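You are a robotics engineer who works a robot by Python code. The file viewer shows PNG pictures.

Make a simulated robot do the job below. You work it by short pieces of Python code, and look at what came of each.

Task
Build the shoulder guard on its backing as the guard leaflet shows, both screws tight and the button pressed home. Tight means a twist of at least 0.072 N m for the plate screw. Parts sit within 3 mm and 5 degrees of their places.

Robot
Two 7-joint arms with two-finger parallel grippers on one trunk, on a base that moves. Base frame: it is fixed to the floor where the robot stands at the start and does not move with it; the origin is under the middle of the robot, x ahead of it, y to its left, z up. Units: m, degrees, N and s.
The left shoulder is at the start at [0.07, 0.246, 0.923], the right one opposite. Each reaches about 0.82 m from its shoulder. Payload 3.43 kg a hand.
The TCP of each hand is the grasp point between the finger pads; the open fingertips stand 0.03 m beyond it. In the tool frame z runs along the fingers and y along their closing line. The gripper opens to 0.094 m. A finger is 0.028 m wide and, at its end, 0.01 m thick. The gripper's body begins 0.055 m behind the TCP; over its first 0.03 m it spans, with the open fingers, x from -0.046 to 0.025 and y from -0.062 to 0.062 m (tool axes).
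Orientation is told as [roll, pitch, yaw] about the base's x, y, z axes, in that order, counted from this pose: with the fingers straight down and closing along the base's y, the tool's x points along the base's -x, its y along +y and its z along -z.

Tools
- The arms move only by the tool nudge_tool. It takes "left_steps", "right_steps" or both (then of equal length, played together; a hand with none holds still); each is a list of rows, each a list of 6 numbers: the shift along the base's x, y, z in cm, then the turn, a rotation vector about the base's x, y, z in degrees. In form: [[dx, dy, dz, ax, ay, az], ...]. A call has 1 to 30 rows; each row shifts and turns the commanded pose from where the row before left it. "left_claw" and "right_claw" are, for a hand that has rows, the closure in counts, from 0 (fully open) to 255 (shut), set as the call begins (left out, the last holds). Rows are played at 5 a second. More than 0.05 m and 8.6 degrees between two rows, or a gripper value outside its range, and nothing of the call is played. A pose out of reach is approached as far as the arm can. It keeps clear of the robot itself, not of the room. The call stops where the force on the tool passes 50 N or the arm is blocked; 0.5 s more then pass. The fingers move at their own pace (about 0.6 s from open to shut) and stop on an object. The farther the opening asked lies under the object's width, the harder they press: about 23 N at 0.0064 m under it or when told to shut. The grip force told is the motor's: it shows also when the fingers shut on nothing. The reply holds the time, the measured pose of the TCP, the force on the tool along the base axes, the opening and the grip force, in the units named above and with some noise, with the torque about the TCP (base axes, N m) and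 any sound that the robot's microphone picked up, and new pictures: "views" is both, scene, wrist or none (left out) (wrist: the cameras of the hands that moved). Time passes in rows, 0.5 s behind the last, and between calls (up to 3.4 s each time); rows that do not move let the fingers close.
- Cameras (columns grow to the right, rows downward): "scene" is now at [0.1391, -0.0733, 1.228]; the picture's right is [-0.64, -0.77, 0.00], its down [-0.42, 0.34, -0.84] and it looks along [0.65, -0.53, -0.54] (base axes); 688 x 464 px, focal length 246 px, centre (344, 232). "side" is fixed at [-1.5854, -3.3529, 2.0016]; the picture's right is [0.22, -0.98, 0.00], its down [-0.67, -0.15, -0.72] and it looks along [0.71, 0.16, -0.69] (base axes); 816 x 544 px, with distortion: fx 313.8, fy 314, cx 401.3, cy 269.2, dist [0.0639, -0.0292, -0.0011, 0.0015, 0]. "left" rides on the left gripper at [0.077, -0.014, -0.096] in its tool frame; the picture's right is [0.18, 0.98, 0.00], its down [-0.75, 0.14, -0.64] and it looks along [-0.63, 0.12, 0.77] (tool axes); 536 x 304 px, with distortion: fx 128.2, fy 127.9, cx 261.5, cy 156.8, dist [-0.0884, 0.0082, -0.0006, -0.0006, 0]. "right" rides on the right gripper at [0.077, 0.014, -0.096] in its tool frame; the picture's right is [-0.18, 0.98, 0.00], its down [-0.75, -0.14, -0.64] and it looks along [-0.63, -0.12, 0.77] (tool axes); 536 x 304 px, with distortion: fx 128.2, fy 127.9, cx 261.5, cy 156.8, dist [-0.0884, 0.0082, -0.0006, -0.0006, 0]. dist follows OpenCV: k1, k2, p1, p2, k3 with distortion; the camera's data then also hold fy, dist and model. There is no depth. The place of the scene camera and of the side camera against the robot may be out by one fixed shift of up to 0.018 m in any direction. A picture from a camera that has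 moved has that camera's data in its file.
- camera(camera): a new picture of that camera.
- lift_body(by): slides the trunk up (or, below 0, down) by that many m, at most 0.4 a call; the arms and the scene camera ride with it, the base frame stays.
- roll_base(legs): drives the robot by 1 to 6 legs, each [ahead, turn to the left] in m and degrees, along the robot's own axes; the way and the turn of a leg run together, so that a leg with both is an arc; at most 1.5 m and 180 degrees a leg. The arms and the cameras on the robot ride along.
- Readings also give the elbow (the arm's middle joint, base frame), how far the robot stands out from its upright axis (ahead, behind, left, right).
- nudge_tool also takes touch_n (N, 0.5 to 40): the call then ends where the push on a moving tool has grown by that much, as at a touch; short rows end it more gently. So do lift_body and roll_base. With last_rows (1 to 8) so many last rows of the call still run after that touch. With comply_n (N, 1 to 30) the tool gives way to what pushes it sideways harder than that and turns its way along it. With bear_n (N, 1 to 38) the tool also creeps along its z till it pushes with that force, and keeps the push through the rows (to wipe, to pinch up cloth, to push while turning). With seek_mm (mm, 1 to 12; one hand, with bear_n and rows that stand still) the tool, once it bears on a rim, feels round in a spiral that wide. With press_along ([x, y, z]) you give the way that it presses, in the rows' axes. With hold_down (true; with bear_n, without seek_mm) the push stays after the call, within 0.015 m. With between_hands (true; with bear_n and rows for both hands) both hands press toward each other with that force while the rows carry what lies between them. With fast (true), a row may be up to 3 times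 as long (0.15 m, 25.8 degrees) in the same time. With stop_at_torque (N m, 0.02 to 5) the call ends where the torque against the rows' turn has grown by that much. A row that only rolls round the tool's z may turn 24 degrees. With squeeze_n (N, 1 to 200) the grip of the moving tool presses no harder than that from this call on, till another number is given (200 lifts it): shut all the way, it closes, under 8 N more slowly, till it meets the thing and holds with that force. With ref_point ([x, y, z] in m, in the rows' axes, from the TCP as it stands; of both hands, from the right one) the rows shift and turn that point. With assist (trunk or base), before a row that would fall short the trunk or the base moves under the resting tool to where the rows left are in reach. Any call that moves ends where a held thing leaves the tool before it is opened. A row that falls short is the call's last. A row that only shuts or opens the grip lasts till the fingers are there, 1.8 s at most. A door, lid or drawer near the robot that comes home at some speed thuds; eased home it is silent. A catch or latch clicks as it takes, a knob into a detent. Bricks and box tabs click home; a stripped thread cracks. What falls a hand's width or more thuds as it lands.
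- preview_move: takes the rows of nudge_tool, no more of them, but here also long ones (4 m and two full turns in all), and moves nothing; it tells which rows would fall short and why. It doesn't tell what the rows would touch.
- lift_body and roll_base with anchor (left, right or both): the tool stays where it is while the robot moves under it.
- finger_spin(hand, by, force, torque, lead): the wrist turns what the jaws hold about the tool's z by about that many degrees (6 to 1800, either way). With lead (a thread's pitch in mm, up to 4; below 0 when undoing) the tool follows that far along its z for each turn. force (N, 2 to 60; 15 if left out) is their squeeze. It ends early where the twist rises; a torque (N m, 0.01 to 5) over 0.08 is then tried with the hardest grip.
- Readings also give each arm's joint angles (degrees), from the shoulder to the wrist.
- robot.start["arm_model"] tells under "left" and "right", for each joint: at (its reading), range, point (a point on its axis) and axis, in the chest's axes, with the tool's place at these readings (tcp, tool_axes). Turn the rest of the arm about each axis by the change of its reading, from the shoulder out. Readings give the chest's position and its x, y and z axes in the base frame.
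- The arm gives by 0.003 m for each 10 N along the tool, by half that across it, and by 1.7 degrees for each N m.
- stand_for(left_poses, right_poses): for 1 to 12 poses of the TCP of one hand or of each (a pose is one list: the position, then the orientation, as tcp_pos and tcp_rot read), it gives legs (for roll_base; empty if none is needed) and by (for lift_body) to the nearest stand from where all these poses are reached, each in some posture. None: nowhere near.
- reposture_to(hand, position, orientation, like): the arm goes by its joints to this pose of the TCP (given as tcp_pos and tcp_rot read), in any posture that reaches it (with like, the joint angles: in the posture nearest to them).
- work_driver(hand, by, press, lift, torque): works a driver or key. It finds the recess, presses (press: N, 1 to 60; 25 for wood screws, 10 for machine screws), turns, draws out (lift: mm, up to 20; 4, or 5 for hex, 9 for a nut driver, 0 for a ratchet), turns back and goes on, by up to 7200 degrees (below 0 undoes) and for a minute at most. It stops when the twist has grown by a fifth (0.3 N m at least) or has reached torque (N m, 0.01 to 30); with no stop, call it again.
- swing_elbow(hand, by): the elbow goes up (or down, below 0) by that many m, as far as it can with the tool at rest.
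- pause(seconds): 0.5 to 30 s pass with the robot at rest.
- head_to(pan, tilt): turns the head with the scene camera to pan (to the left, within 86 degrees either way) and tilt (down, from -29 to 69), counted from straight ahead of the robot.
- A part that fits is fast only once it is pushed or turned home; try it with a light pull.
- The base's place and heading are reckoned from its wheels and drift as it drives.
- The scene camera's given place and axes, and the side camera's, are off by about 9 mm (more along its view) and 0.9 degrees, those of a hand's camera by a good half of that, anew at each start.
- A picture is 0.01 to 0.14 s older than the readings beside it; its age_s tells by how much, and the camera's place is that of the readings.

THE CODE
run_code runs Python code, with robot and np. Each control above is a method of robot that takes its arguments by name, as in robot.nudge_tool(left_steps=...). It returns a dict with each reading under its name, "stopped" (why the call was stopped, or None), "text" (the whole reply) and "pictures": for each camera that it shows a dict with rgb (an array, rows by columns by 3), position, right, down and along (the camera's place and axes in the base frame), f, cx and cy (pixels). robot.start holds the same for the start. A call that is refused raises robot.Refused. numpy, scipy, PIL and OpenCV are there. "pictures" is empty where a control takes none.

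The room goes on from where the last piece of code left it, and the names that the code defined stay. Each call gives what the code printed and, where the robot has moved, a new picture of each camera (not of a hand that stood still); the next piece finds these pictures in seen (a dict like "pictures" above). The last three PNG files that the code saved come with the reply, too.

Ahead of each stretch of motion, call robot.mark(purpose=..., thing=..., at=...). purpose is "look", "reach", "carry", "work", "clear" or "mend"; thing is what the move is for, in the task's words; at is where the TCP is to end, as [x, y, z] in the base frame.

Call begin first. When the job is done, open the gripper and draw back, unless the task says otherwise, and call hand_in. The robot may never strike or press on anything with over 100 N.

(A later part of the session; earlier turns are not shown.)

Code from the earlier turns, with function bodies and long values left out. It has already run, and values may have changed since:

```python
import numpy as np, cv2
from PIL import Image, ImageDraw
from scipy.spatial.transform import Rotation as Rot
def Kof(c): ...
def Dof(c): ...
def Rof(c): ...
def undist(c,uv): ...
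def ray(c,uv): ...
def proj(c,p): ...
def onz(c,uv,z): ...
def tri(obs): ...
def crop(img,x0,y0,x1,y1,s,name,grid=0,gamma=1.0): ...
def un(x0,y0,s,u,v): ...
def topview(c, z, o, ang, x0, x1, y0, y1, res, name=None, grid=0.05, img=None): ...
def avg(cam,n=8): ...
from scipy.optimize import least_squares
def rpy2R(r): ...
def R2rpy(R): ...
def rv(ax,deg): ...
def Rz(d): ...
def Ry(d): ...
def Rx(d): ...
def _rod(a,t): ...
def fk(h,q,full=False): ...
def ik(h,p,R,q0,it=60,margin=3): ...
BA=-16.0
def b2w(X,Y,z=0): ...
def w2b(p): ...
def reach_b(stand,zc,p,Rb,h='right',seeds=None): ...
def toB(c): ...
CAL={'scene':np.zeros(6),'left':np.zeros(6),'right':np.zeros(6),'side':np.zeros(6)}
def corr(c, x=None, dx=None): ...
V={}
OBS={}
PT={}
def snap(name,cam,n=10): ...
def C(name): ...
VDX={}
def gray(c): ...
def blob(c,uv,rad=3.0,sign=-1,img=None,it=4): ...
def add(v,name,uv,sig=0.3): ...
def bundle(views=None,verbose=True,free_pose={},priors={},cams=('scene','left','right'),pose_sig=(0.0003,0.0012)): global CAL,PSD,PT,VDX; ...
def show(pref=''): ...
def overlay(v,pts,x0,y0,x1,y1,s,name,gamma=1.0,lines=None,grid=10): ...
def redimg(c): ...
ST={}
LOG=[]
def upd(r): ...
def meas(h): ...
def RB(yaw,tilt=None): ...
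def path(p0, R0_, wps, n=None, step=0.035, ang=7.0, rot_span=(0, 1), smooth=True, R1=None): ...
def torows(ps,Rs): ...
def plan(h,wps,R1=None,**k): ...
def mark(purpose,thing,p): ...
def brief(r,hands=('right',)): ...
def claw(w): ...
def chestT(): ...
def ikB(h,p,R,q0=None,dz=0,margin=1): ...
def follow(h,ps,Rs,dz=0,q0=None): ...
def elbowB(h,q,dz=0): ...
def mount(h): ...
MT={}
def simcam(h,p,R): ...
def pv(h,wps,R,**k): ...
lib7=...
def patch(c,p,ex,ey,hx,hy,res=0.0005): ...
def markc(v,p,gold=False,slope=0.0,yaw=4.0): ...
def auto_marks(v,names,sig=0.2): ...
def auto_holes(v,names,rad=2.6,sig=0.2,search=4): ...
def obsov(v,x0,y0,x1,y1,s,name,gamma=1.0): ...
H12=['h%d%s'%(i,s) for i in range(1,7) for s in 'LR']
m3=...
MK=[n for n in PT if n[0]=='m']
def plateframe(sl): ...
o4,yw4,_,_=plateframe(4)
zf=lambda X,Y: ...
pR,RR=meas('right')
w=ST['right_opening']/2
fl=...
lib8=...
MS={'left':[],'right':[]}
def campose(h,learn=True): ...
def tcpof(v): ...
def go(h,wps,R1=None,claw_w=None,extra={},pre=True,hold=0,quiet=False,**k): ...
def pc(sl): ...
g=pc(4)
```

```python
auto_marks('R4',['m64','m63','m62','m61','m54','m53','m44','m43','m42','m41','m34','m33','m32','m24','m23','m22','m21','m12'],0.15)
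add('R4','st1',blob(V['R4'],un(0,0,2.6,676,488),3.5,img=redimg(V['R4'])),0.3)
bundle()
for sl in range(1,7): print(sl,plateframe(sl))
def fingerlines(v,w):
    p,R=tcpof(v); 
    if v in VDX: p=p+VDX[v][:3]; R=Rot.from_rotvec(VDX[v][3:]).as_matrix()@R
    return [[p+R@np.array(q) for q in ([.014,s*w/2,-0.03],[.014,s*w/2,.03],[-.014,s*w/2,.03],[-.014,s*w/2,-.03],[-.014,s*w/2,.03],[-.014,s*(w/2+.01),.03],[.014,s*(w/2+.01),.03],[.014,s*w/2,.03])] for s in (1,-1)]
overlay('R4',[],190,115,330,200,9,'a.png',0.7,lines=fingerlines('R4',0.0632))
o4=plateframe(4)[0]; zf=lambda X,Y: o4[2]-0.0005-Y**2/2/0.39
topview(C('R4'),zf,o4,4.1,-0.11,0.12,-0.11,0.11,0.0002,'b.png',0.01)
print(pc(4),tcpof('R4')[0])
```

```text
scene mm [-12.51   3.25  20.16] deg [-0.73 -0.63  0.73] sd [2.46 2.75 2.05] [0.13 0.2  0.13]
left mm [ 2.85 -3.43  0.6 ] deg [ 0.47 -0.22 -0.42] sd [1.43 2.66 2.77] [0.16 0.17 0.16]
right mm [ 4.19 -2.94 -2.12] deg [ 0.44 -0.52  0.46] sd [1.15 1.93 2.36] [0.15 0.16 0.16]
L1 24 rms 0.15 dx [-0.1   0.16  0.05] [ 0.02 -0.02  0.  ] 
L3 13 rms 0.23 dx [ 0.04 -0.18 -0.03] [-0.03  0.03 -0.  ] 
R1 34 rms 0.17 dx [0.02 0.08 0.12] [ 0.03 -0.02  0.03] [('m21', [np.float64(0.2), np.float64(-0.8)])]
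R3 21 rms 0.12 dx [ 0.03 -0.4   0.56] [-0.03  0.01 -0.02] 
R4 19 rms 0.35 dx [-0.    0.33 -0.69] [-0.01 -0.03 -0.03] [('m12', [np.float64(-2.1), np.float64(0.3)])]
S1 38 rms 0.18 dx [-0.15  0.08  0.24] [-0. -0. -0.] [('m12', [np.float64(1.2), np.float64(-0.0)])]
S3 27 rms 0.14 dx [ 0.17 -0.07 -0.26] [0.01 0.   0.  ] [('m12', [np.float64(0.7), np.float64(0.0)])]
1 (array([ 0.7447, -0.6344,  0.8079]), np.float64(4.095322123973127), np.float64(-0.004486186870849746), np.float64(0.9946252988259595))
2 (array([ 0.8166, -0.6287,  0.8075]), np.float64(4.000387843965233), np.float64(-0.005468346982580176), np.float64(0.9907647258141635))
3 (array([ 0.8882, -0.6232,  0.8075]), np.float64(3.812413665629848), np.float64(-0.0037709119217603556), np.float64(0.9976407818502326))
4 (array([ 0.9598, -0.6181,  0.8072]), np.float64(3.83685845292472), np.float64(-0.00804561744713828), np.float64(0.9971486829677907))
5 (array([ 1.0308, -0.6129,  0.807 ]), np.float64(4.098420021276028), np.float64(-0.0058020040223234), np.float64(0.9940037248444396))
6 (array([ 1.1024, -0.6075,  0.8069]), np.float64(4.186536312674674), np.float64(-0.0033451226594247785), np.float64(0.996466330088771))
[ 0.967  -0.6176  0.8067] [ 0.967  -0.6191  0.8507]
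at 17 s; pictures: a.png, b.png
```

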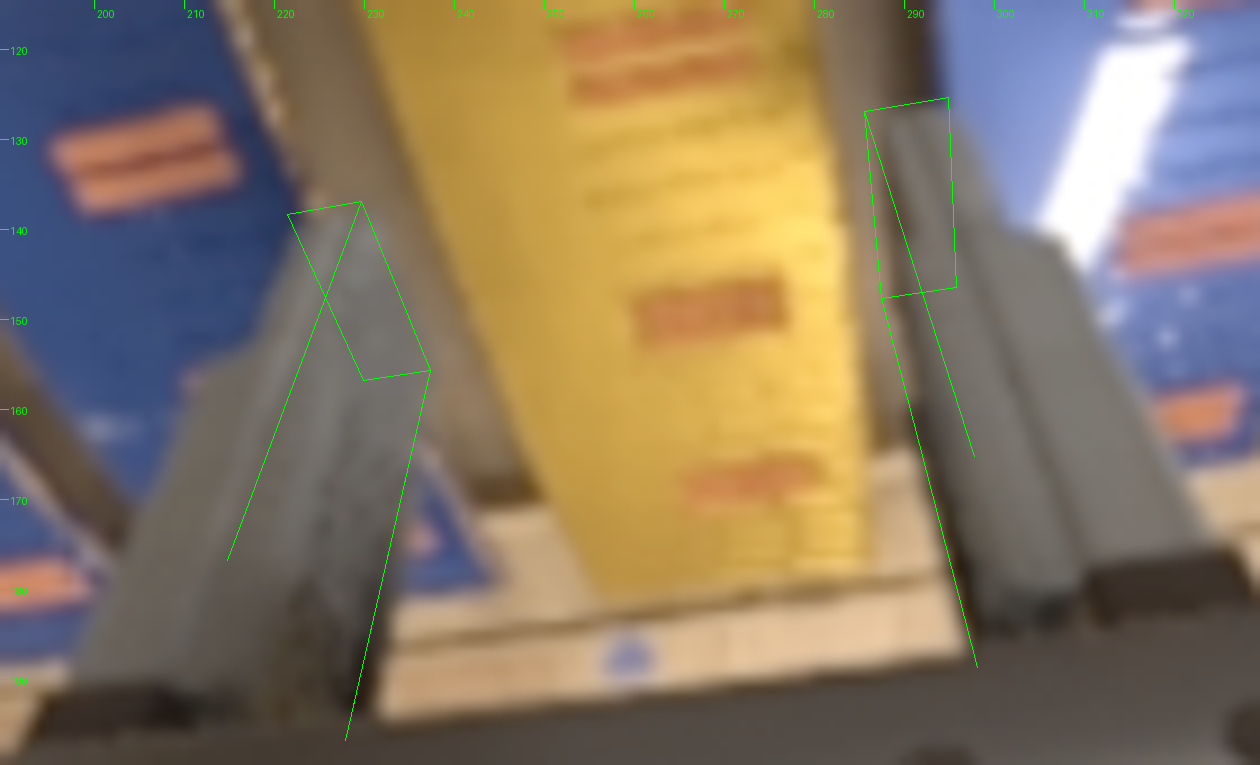

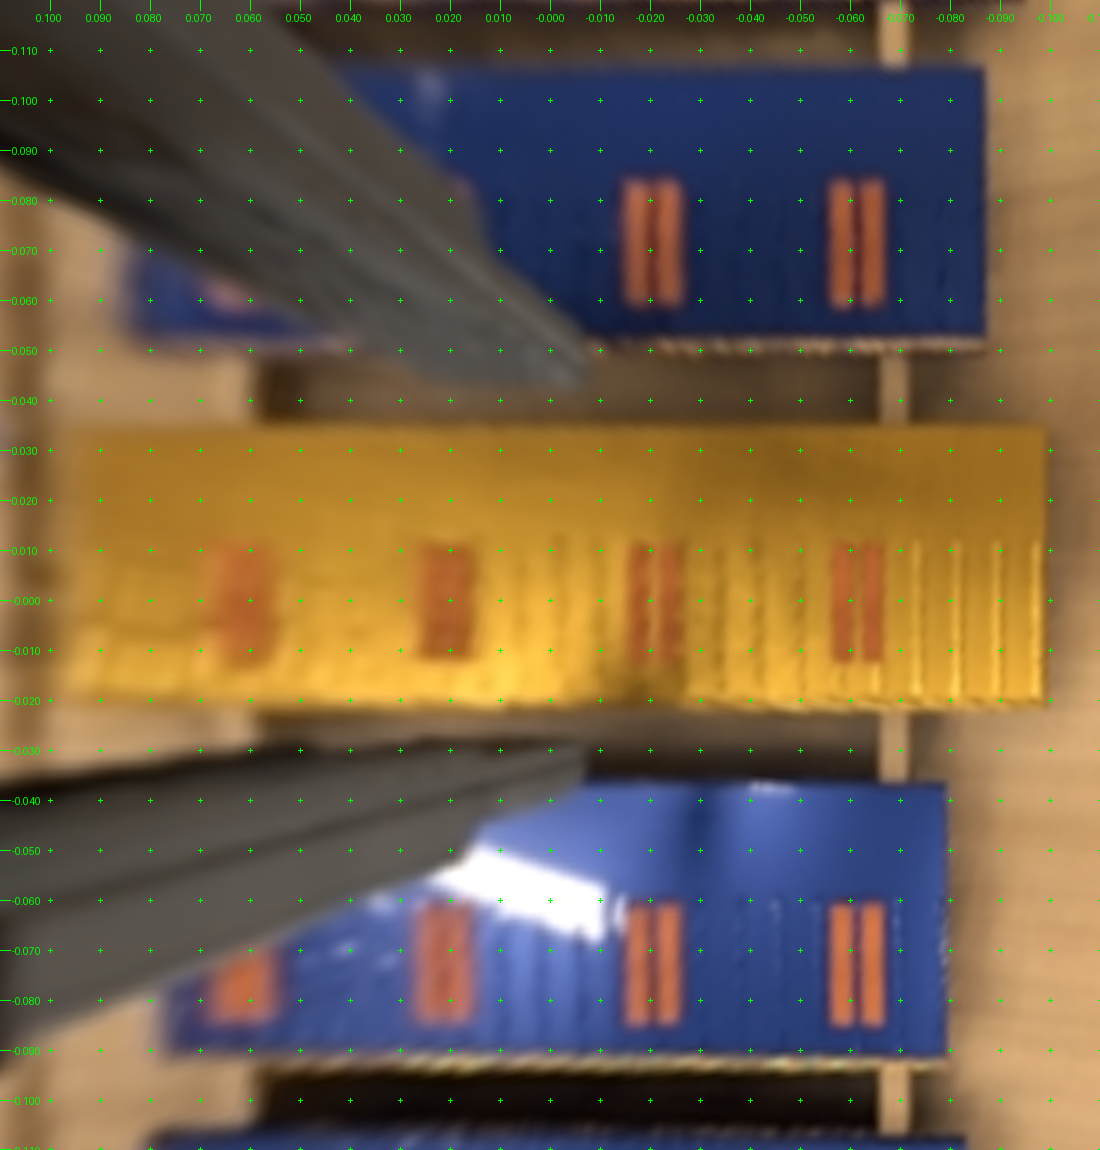

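```python
OBS.pop(('R4','m12')); OBS.pop(('R1','m21'))
bundle(verbose=False,pose_sig=(0.0005,0.0015))
g=pc(4); print(g,CAL['right'])
tg=g+[0.0005,0,0.0245]
mark('reach','the gold plate',tg)
r=go('right',[tg],RB(94.1),n=4,extra={'touch_n':5})
if r['stopped'] is None:
    snap('R5','right',6)
    r=robot.nudge_tool(right_steps=[[0.]*6]*2,right_claw=claw(0.046)); brief(r); print(campose('right')[0])
    snap('R6','right')
    a=crop(V['R5'],190,90,340,200,6,None,10); b=crop(V['R6'],190,90,340,200,6,None,10)
    im=Image.new('RGB',(900,1320)); im.paste(a,(0,0)); im.paste(b,(0,660)); im.save('a.png')
    crop(V['R6'],290,0,536,170,5.5,'b.png',10,0.5)
```

```text
[ 0.9678 -0.6177  0.8074] [ 0.0029 -0.0029 -0.0033  0.0044 -0.0067  0.0082]
right p [ 0.9698 -0.6175  0.8327] rpy [ 0.1 -0.5 94.3] F [-1.3 -0.1 -0.1] T [-0.01  0.01  0.  ] open 0.0632 grip 0.0 q [139.0, 32.8, -36.5, 101.3, 16.9, -33.1, -107.0]
t 18.5 chest [0.2528, -0.4313, 1.1419] stopped: None
right joints allow a turn about the tool's z of: [310.0, -110.0]
  cam-tcp [ 0.9703 -0.6168  0.8324] [-0.06 -0.42 94.34] err mm [2.  0.9 0.5]
right p [ 0.968  -0.6165  0.8319] rpy [ 0.1 -0.5 94.3] F [0.4 0.5 0.1] T [-0.01  0.01  0.  ] open 0.0559 grip 23.4 q [139.0, 32.8, -36.5, 101.4, 16.9, -32.9, -107.1]
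t 19.4 chest [0.2526, -0.4311, 1.1419] stopped: None
right joints allow a turn about the tool's z of: [310.0, -110.0]
[ 0.9691 -0.6163  0.8323]
at 19 s; pictures: scene, right, side, a.png, b.png
```

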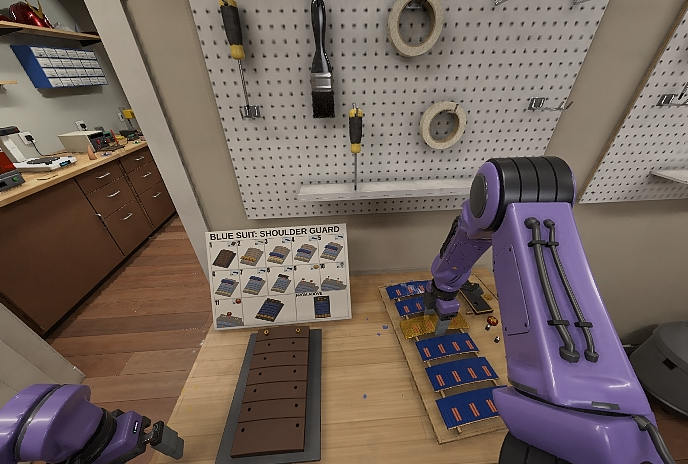

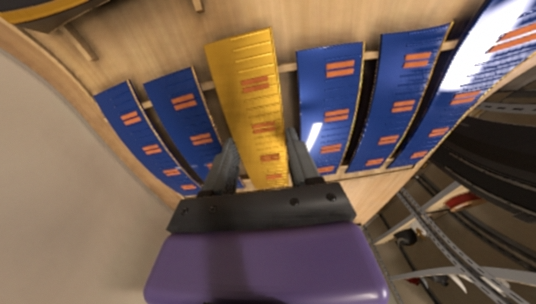

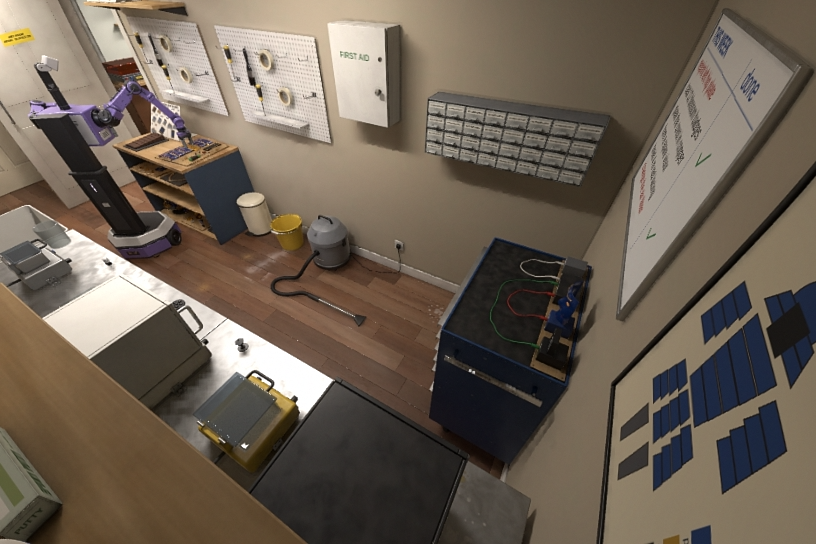

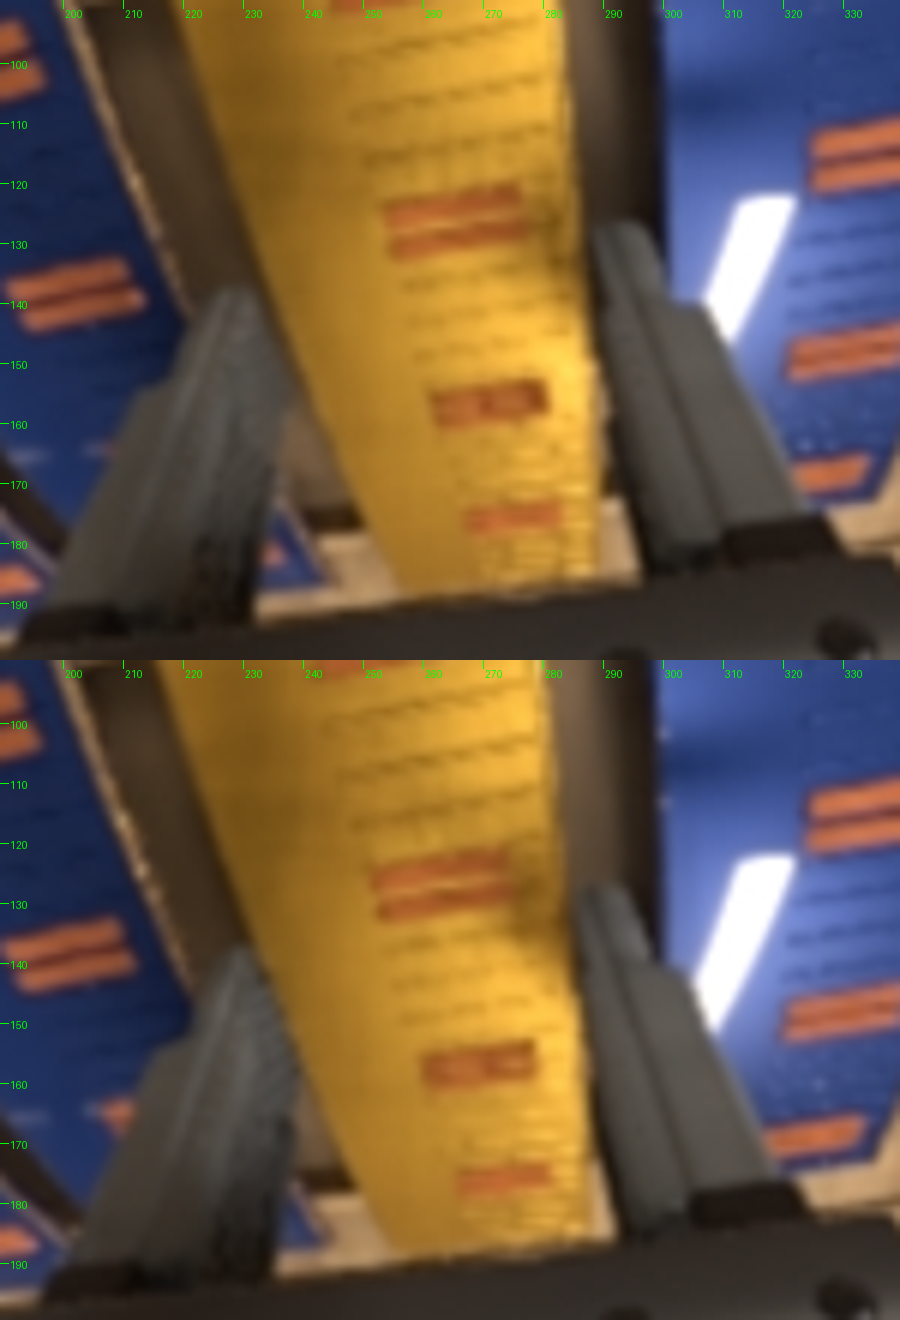

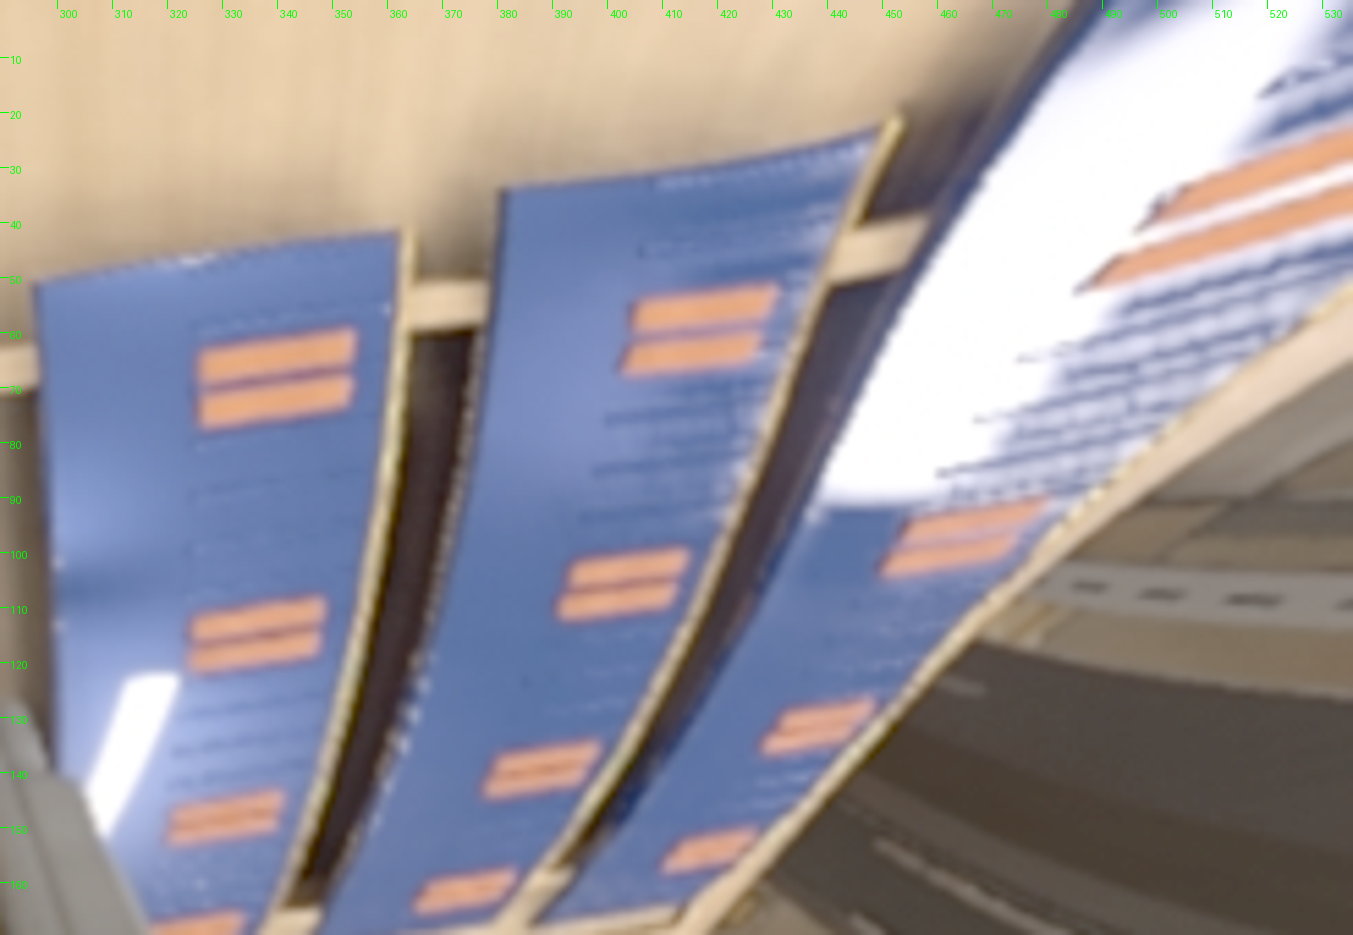

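```python
def backframe():
    Lh=np.array([PT['h%dL'%i] for i in range(1,7)]); Rh=np.array([PT['h%dR'%i] for i in range(1,7)])
    mid=(Lh+Rh)/2; A=np.c_[np.ones(6),np.arange(6)]; co=np.linalg.lstsq(A,mid,rcond=None)[0]
    d=(Lh-Rh).sum(0); y1=np.degrees(np.arctan2(co[1,1],co[1,0])); y2=np.degrees(np.arctan2(-d[0],d[1]))
    return co[0],co[1],y1,y2,np.linalg.norm(Lh-Rh,axis=1)
print(backframe())
p,R=campose('right')
mark('carry','the gold plate',[0.737,-0.170,0.845])
r=go('right',[p+[0,0,0.062],[0.765,-0.245,0.892]],RB(88.4),step=0.04,rot_span=(0.15,1))
snap('R7','right'); snap('L7','left',6); snap('S7','scene',6)
crop(V['R7'],60,0,400,200,4,'a.png',10,0.7); crop(V['L7'],0,0,230,200,5,'b.png',10,0.7)
```

```text
(array([ 0.7562, -0.171 ,  0.8093]), array([ 0.0358, -0.001 ,  0.0038]), np.float64(-1.6675421595713733), np.float64(-1.669347013865217), array([0.1137, 0.1035, 0.0936, 0.0837, 0.0737, 0.064 ]))
right p [ 0.9071 -0.5048  0.8931] rpy [-0.1 -0.2 92.6] F [ 0.4 -0.8  0.1] T [ 0.07 -0.01  0.  ] open 0.0459 grip 0.2 q [155.2, 21.8, -27.0, 122.6, -6.7, -30.0, -71.9]
t 22.1 chest [0.2541, -0.4329, 1.1433] stopped: stopped in row 8 (right hand): the held thing left the tool; the commanded pose is now the measured one
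right joints allow a turn about the tool's z of: [300.0, -140.0]
stopped in row 8 (right hand): the held thing left the tool; the commanded pose is now the measured one
  cam-tcp [ 0.9067 -0.5034  0.8917] [-0.14 -0.22 92.62] err mm [ 141.7 -258.4   -0.3]
at 22 s; pictures: scene, right, side, a.png, b.png
```

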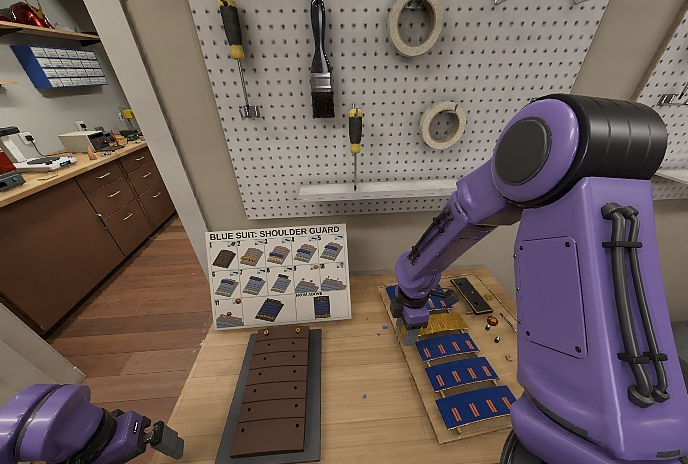

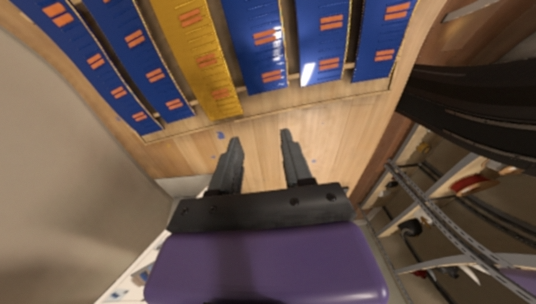

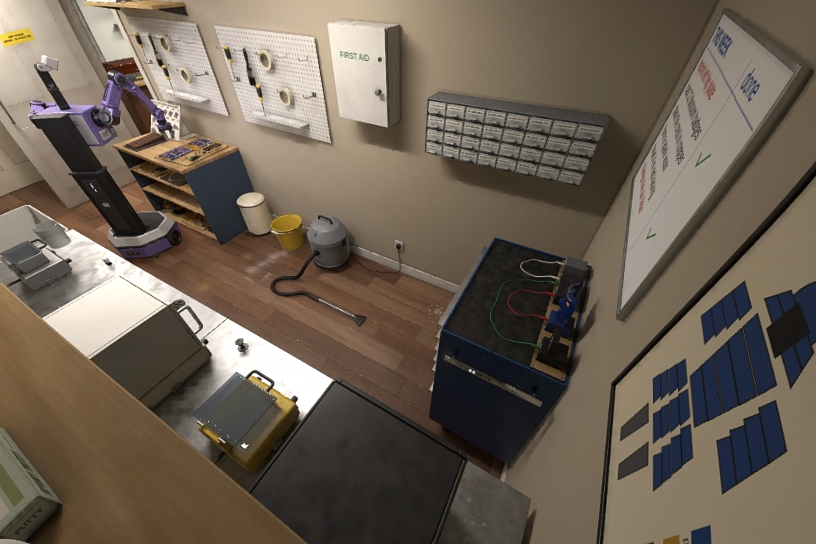

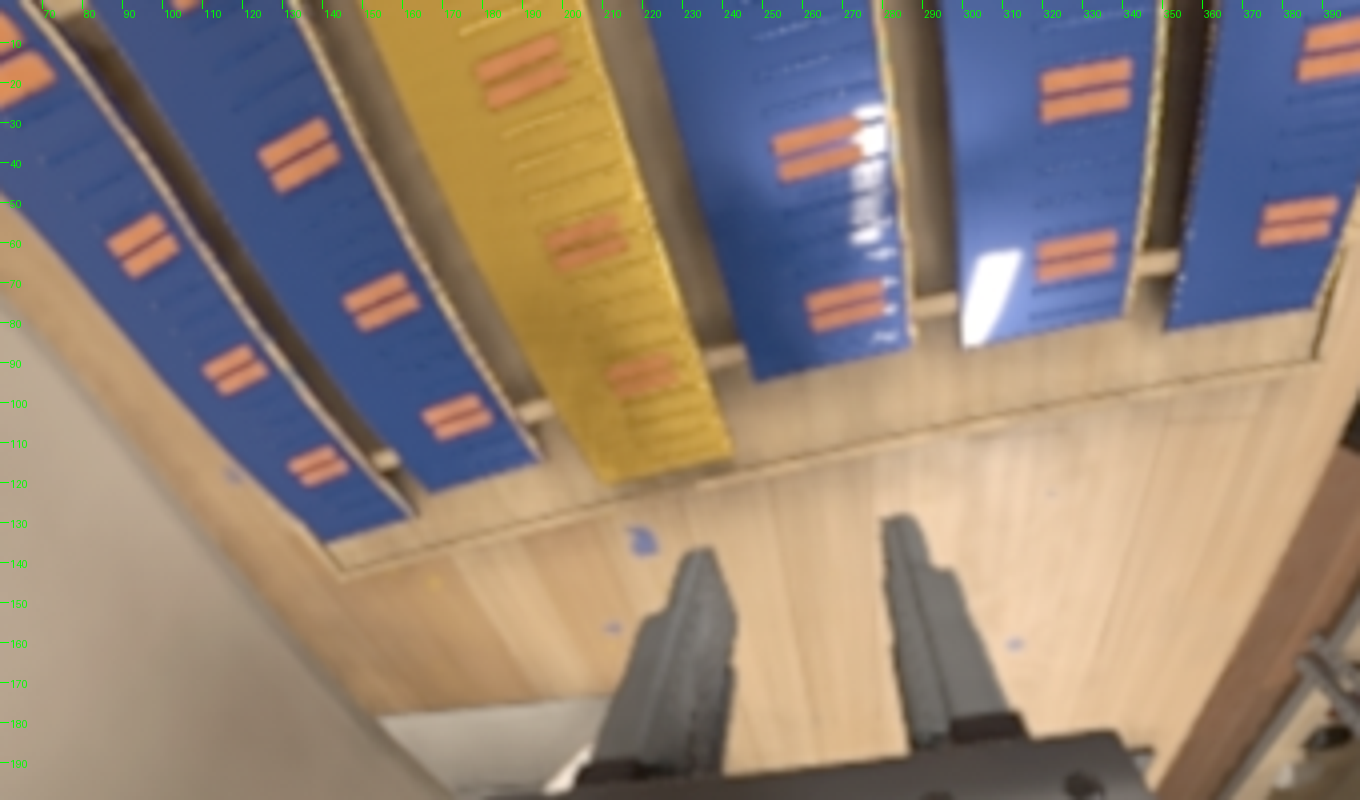

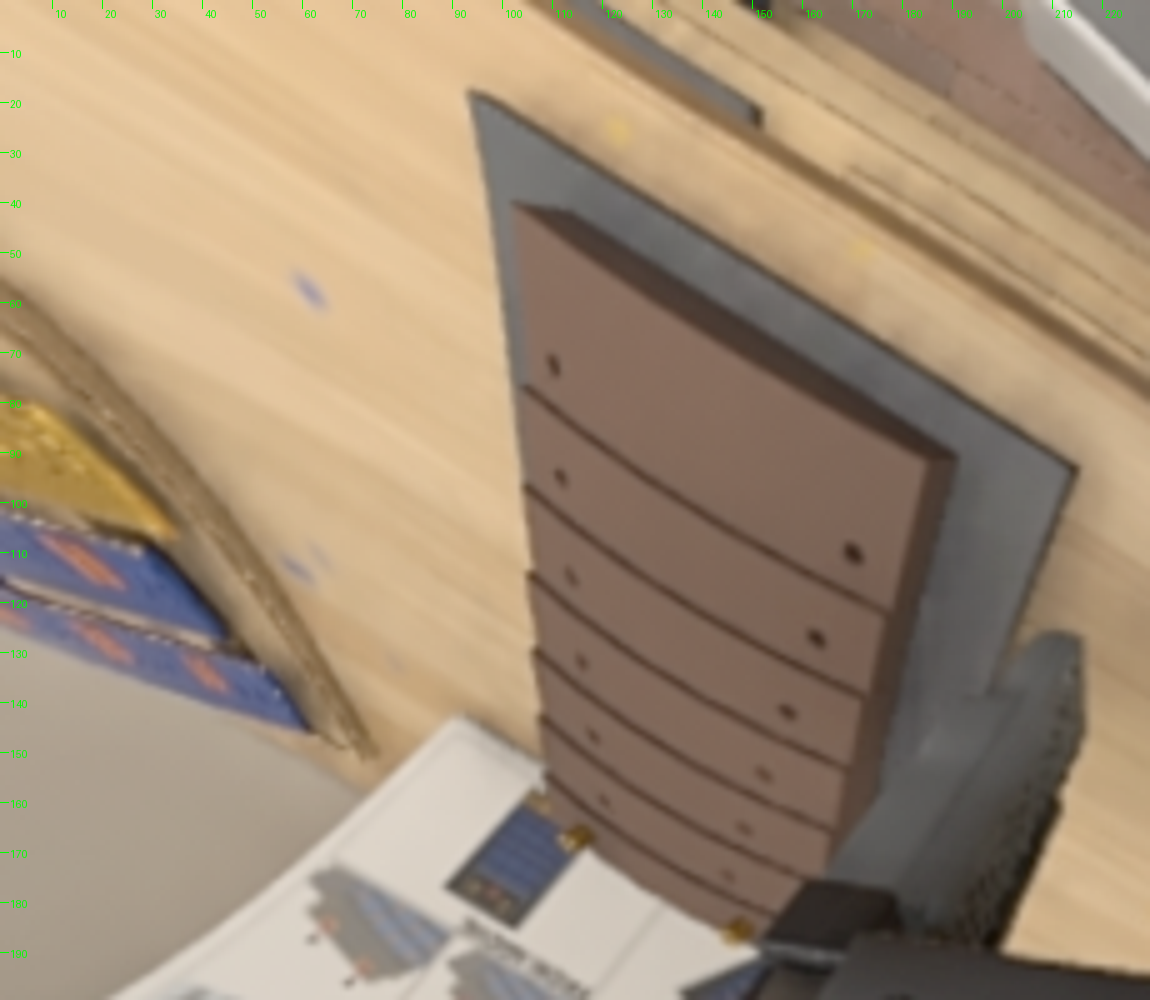

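```python
def fl2(h,p,R,w): return [[p+R@np.array(q) for q in ([.014,s*w/2,-0.03],[.014,s*w/2,.03],[-.014,s*w/2,.03],[-.014,s*w/2,-.03],[-.014,s*w/2,.03],[-.014,s*(w/2+.01),.03],[.014,s*(w/2+.01),.03],[.014,s*w/2,.03])] for s in (1,-1)]
a=overlay('S1',[],55,170,265,300,6,'a.png',0.6,lines=fl2('left',*tcpof('L1'),0.0941))
b=overlay('S1',[],395,115,485,205,10,'b.png',0.6,lines=fl2('right',*tcpof('R1'),0.0939))
overlay('R7',[],205,115,320,200,10,'c.png',0.7,lines=fl2('right',*tcpof('R7'),0.0459))
```

```text
at 22 s; pictures: a.png, b.png, c.png
```

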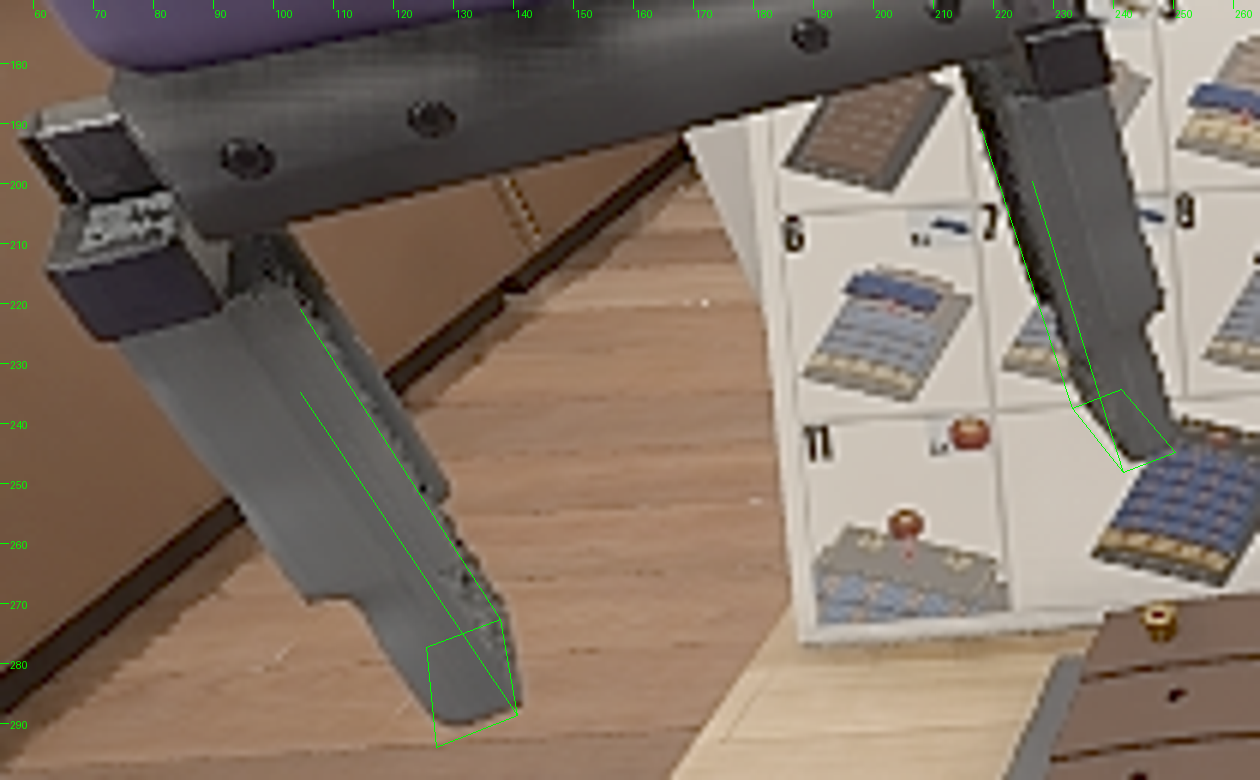

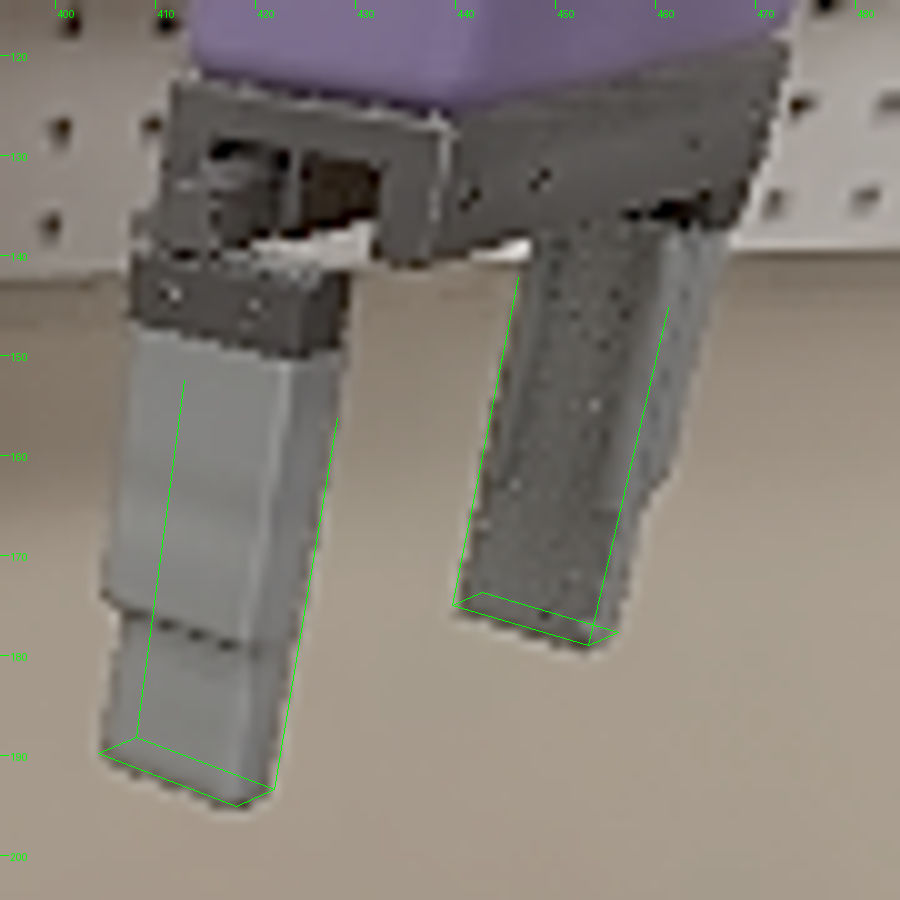

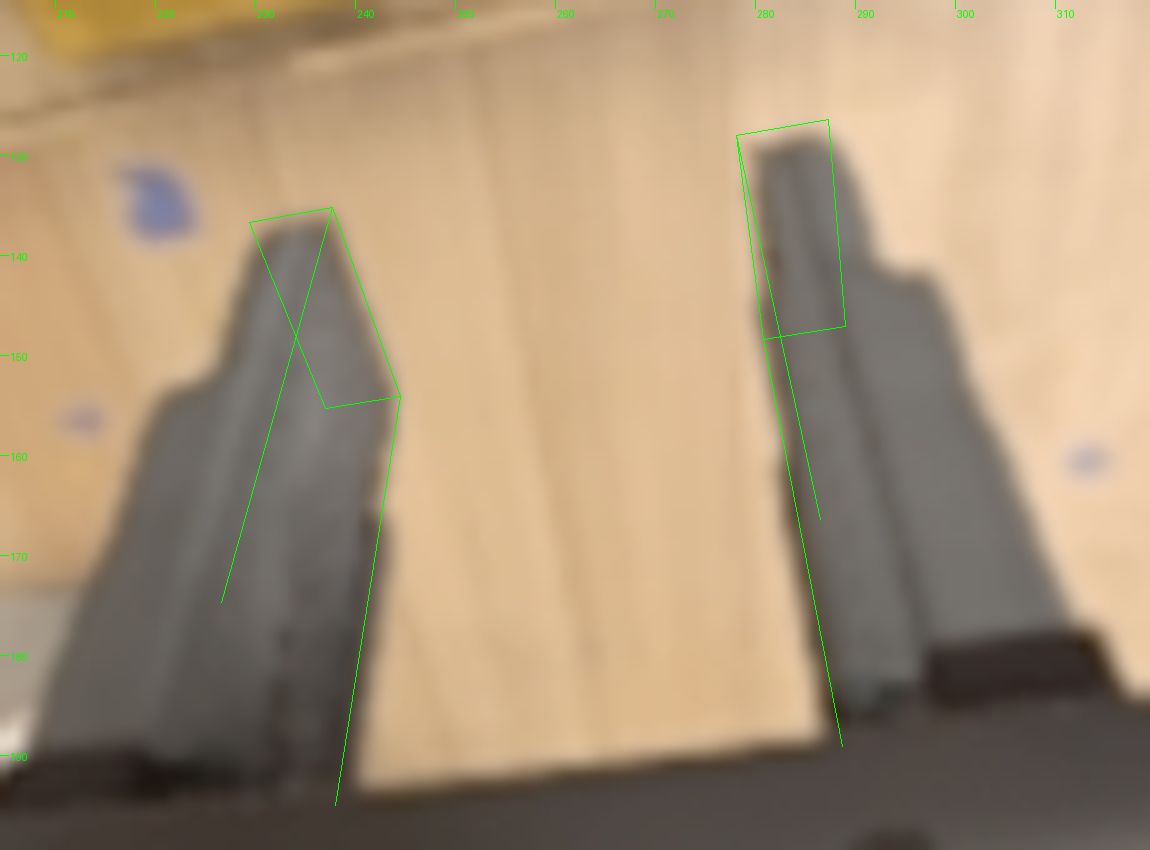

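```python
# the gold plate may have moved: give its marks new names in R7
for n in ['m63','m62','m61','m53','m52','m51','m31','m22','m21','m11']:
    uv=markc('R7',PT[n],slope={'1':-0.16,'2':-0.05,'3':0.05,'4':0.16}[n[2]])
    if uv is not None: print(n,np.round(uv-proj(C('R7'),PT[n]),2)); add('R7',n,uv,0.15)
for n,uv,rad in (('st1',(642,542),5),('st3',(613,628),3),('st2',(1016,644),3)):
    u=blob(V['R7'],un(60,0,4,*uv),rad,img=redimg(V['R7'])); print(n,u-proj(C('R7'),PT[n])); 
for v in ('R5','R6'):
    auto_marks(v,['m64','m63','m62','m54','m53','m34','m33','m32','m24','m23','m22','m21'],0.15)
auto_marks('R5',['m44','m43','m42','m41'],0.15)
bundle(pose_sig=(0.0005,0.0015),free_pose={'R7':(0.002,0.003)})
for v in ('R5','R6','R7'):
  for n in ('m41','m42','m43','m44'):
    uv=markc(v,PT[n],gold=True,slope={'1':-0.16,'2':-0.05,'3':0.05,'4':0.16}[n[2]])
    if uv is not None: print(v,n,np.round((onz(C(v),uv,PT[n][2])-PT[n])*1e3,1))
ims=[crop(V[v],190,115,330,165,9,None,10,0.7) for v in ('R1','R4','R7')]
im=Image.new('RGB',(1260,1350)); [im.paste(a,(0,450*i)) for i,a in enumerate(ims)]; im.save('a.png')
```

```text
m63 [0.46 0.31]
m62 [0.25 0.06]
m61 [0.15 0.06]
m53 [-0.02  0.65]
m52 [-0.24  0.37]
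m51 [-0.39  0.54]
m31 [-0.11 -0.47]
m22 [-0.13  0.24]
m21 [ 0.2  -0.07]
m11 [-0.02  0.01]
st1 [ 0.2111 -0.156 ]
st3 [-21.6806  12.2042]
st2 [-0.4564 -0.7208]
scene mm [-10.46   2.19  19.71] deg [-0.65 -0.78  0.84] sd [2.53 2.85 2.31] [0.15 0.21 0.15]
left mm [ 1.22 -2.71 -1.66] deg [ 0.32 -0.09 -0.44] sd [1.63 2.66 2.86] [0.17 0.18 0.18]
right mm [ 2.46 -3.13 -3.24] deg [ 0.17 -0.33  0.52] sd [1.23 1.99 2.47] [0.15 0.17 0.18]
L1 24 rms 0.15 dx [-0.3   0.31  0.05] [ 0.02 -0.01  0.01] 
L3 13 rms 0.22 dx [ 0.17 -0.38 -0.  ] [-0.03  0.02 -0.  ] 
R1 33 rms 0.13 dx [-0.01  0.16  0.37] [ 0.02 -0.02  0.05] 
R3 21 rms 0.14 dx [ 0.12 -0.31  0.8 ] [-0.   -0.   -0.05] 
R4 18 rms 0.33 dx [ 0.16  0.83 -0.4 ] [ 0.02 -0.01  0.02] [('m32', [np.float64(1.9), np.float64(-0.0)])]
R5 16 rms 0.06 dx [-0.26 -0.13 -0.39] [ 0.    0.04 -0.03] 
R6 12 rms 0.08 dx [ 0.11 -0.53 -0.44] [-0.04 -0.02  0.  ] 
R7 10 rms 0.08 dx [-0.32  0.34  0.54] [-0.09 -0.1  -0.08] 
S1 38 rms 0.12 dx [-0.11  0.17  0.43] [ 0.02 -0.01  0.01] [('m51', [np.float64(0.0), np.float64(-0.6)])]
S3 27 rms 0.08 dx [ 0.14 -0.14 -0.46] [-0.01  0.01 -0.01] 
R5 m41 [-0.2 -0.1  0. ]
R5 m42 [-0.1 -0.   0. ]
R5 m43 [-0.1  0.1  0. ]
R5 m44 [-0.  0.  0.]
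R6 m41 [1.6 0.1 0. ]
R6 m42 [1.5 0.2 0. ]
R6 m43 [1.3 0.3 0. ]
R6 m44 [1.4 0.3 0. ]
R7 m41 [-0.7  4.4  0. ]
R7 m42 [-1.2  5.1  0. ]
at 22 s; pictures: a.png
```

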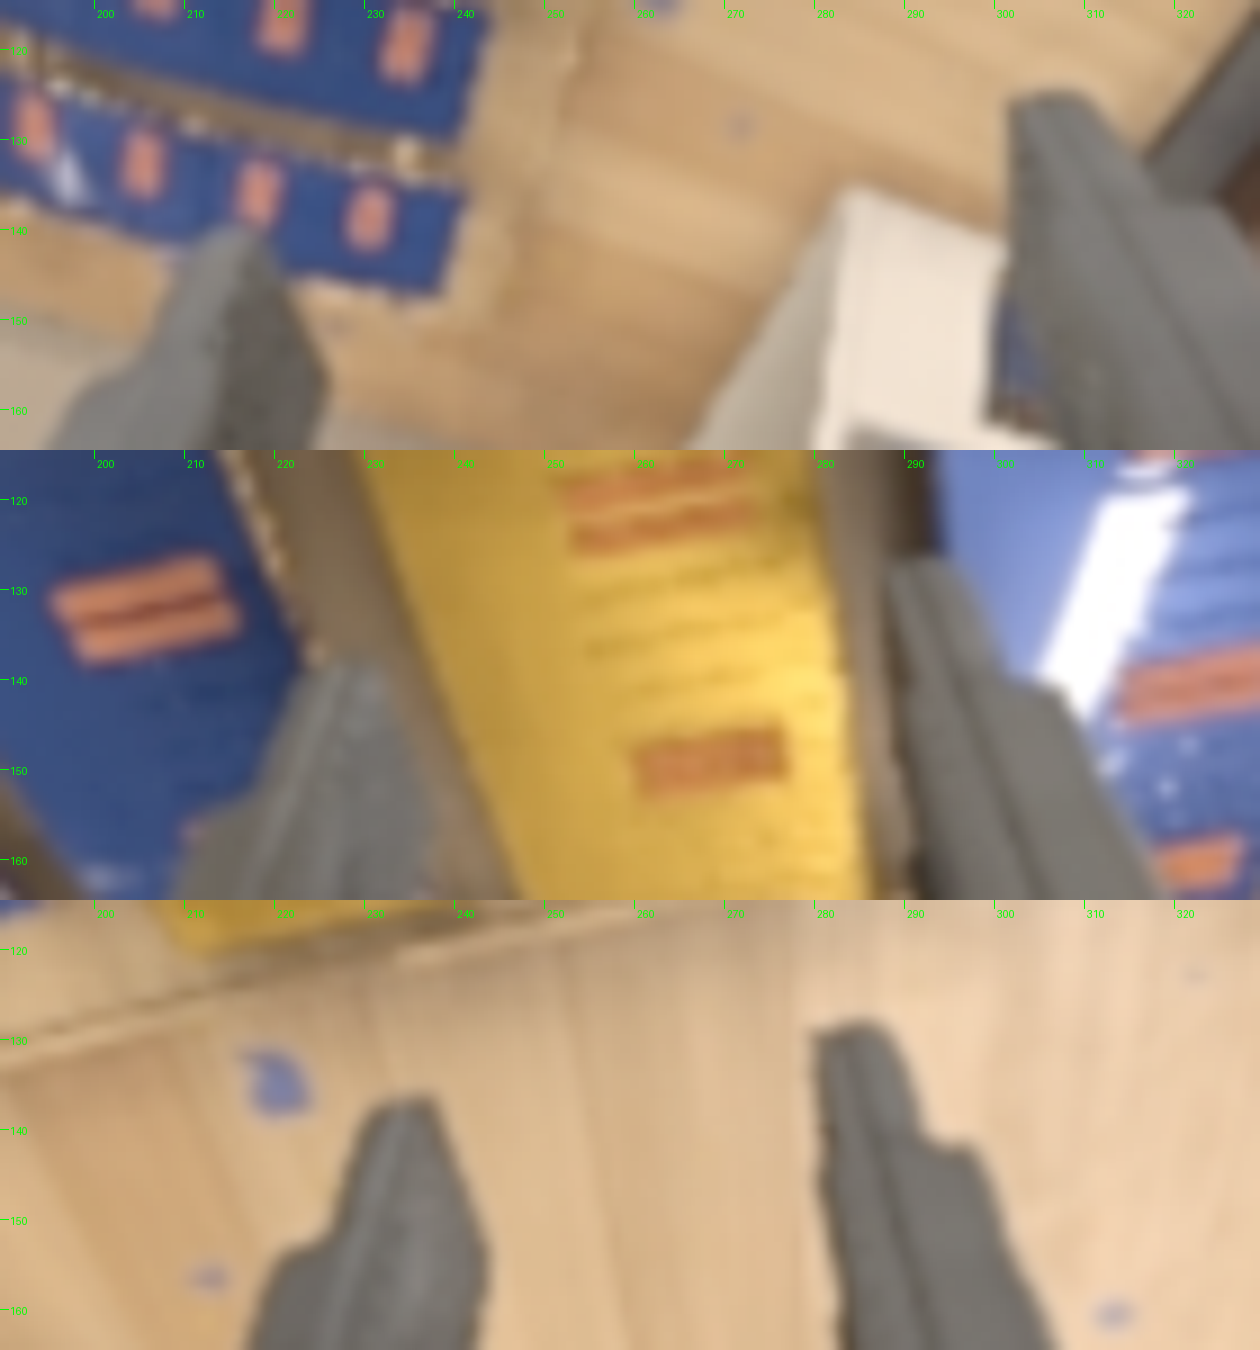

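```python
OBS.pop(('R4','m32')); 
def toolcam(h,dy=0):
    return simcam(h,np.array([0,dy,0.]),np.eye(3))
F=[(+1,(301.5,125.6),(279.5,129.0)),(-1,(218,139.3),(237.7,135.8)),(+1,(324.3,136.8),(297.5,141.5)),(-1,(199.5,156.5),(220.3,153.3)),(-1,(225.6,156.5),(243.3,153.8))]
for s,u1,u7 in F:
    print(s,tri([(toolcam('right',-s*0.0939/2),u1),(toolcam('right',-s*0.0459/2),u7)]))
# the gripped plate in R6, in tool axes
def fitplate(c,uvs,x0,gold=True):
    S_={'1':0.062,'2':0.0208,'3':-0.0208,'4':-0.062}
    def f(x):
        R=Rot.from_rotvec(x[3:]).as_matrix()
        return np.concatenate([proj(c,x[:3]+R@np.array([-0.0072,S_[k],-S_[k]**2/2/0.39]))-uv for k,uv in uvs.items()]+[[x[4]*100]])
    r=least_squares(f,x0); return r.x,np.round(r.fun,2)
uvs={n[2]:markc('R6',PT[n]+[0.0015,0,0],gold=True,slope={'1':-0.16,'2':-0.05,'3':0.05,'4':0.16}[n[2]]) for n in ('m41','m42','m43','m44')}
x,e=fitplate(C('R6'),uvs,np.r_[pc(4),0,0,0.07]); p6,R6_=tcpof('R6'); print(x,e,R6_.T@(x[:3]-p6-VDX['R6'][:3]))
o=x[:3]; zf=lambda X,Y: o[2]-0.001-Y**2/2/0.39
topview(C('R6'),zf,o,np.degrees(x[5]),-0.045,0.045,-0.11,0.05,0.000125,'a.png',0.005)
crop(V['R6'],370,10,480,110,12,'b.png',5,0.6)
```

```text
1 (array([0.0122, 0.001 , 0.0304]), [array([-0. , -0.2]), array([0. , 0.1])])
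-1 (array([ 0.0137, -0.0004,  0.0295]), [array([0. , 0.1]), array([-0. , -0.1])])
1 (array([0.0136, 0.0139, 0.    ]), [array([0. , 0.2]), array([-0. , -0.2])])
-1 (array([ 0.01  , -0.017 ,  0.0064]), [array([0. , 0.1]), array([-0. , -0.2])])
-1 (array([-0.0138, -0.0021,  0.0311]), [array([0. , 0.1]), array([-0. , -0.1])])
[ 0.9695 -0.6164  0.8072  0.007  -0.0002  0.071 ] [ 0.14  0.05  0.13 -0.18 -0.52  0.21  0.26 -0.08 -0.02] [-0.0002 -0.0004  0.0246]
at 22 s; pictures: a.png, b.png
```

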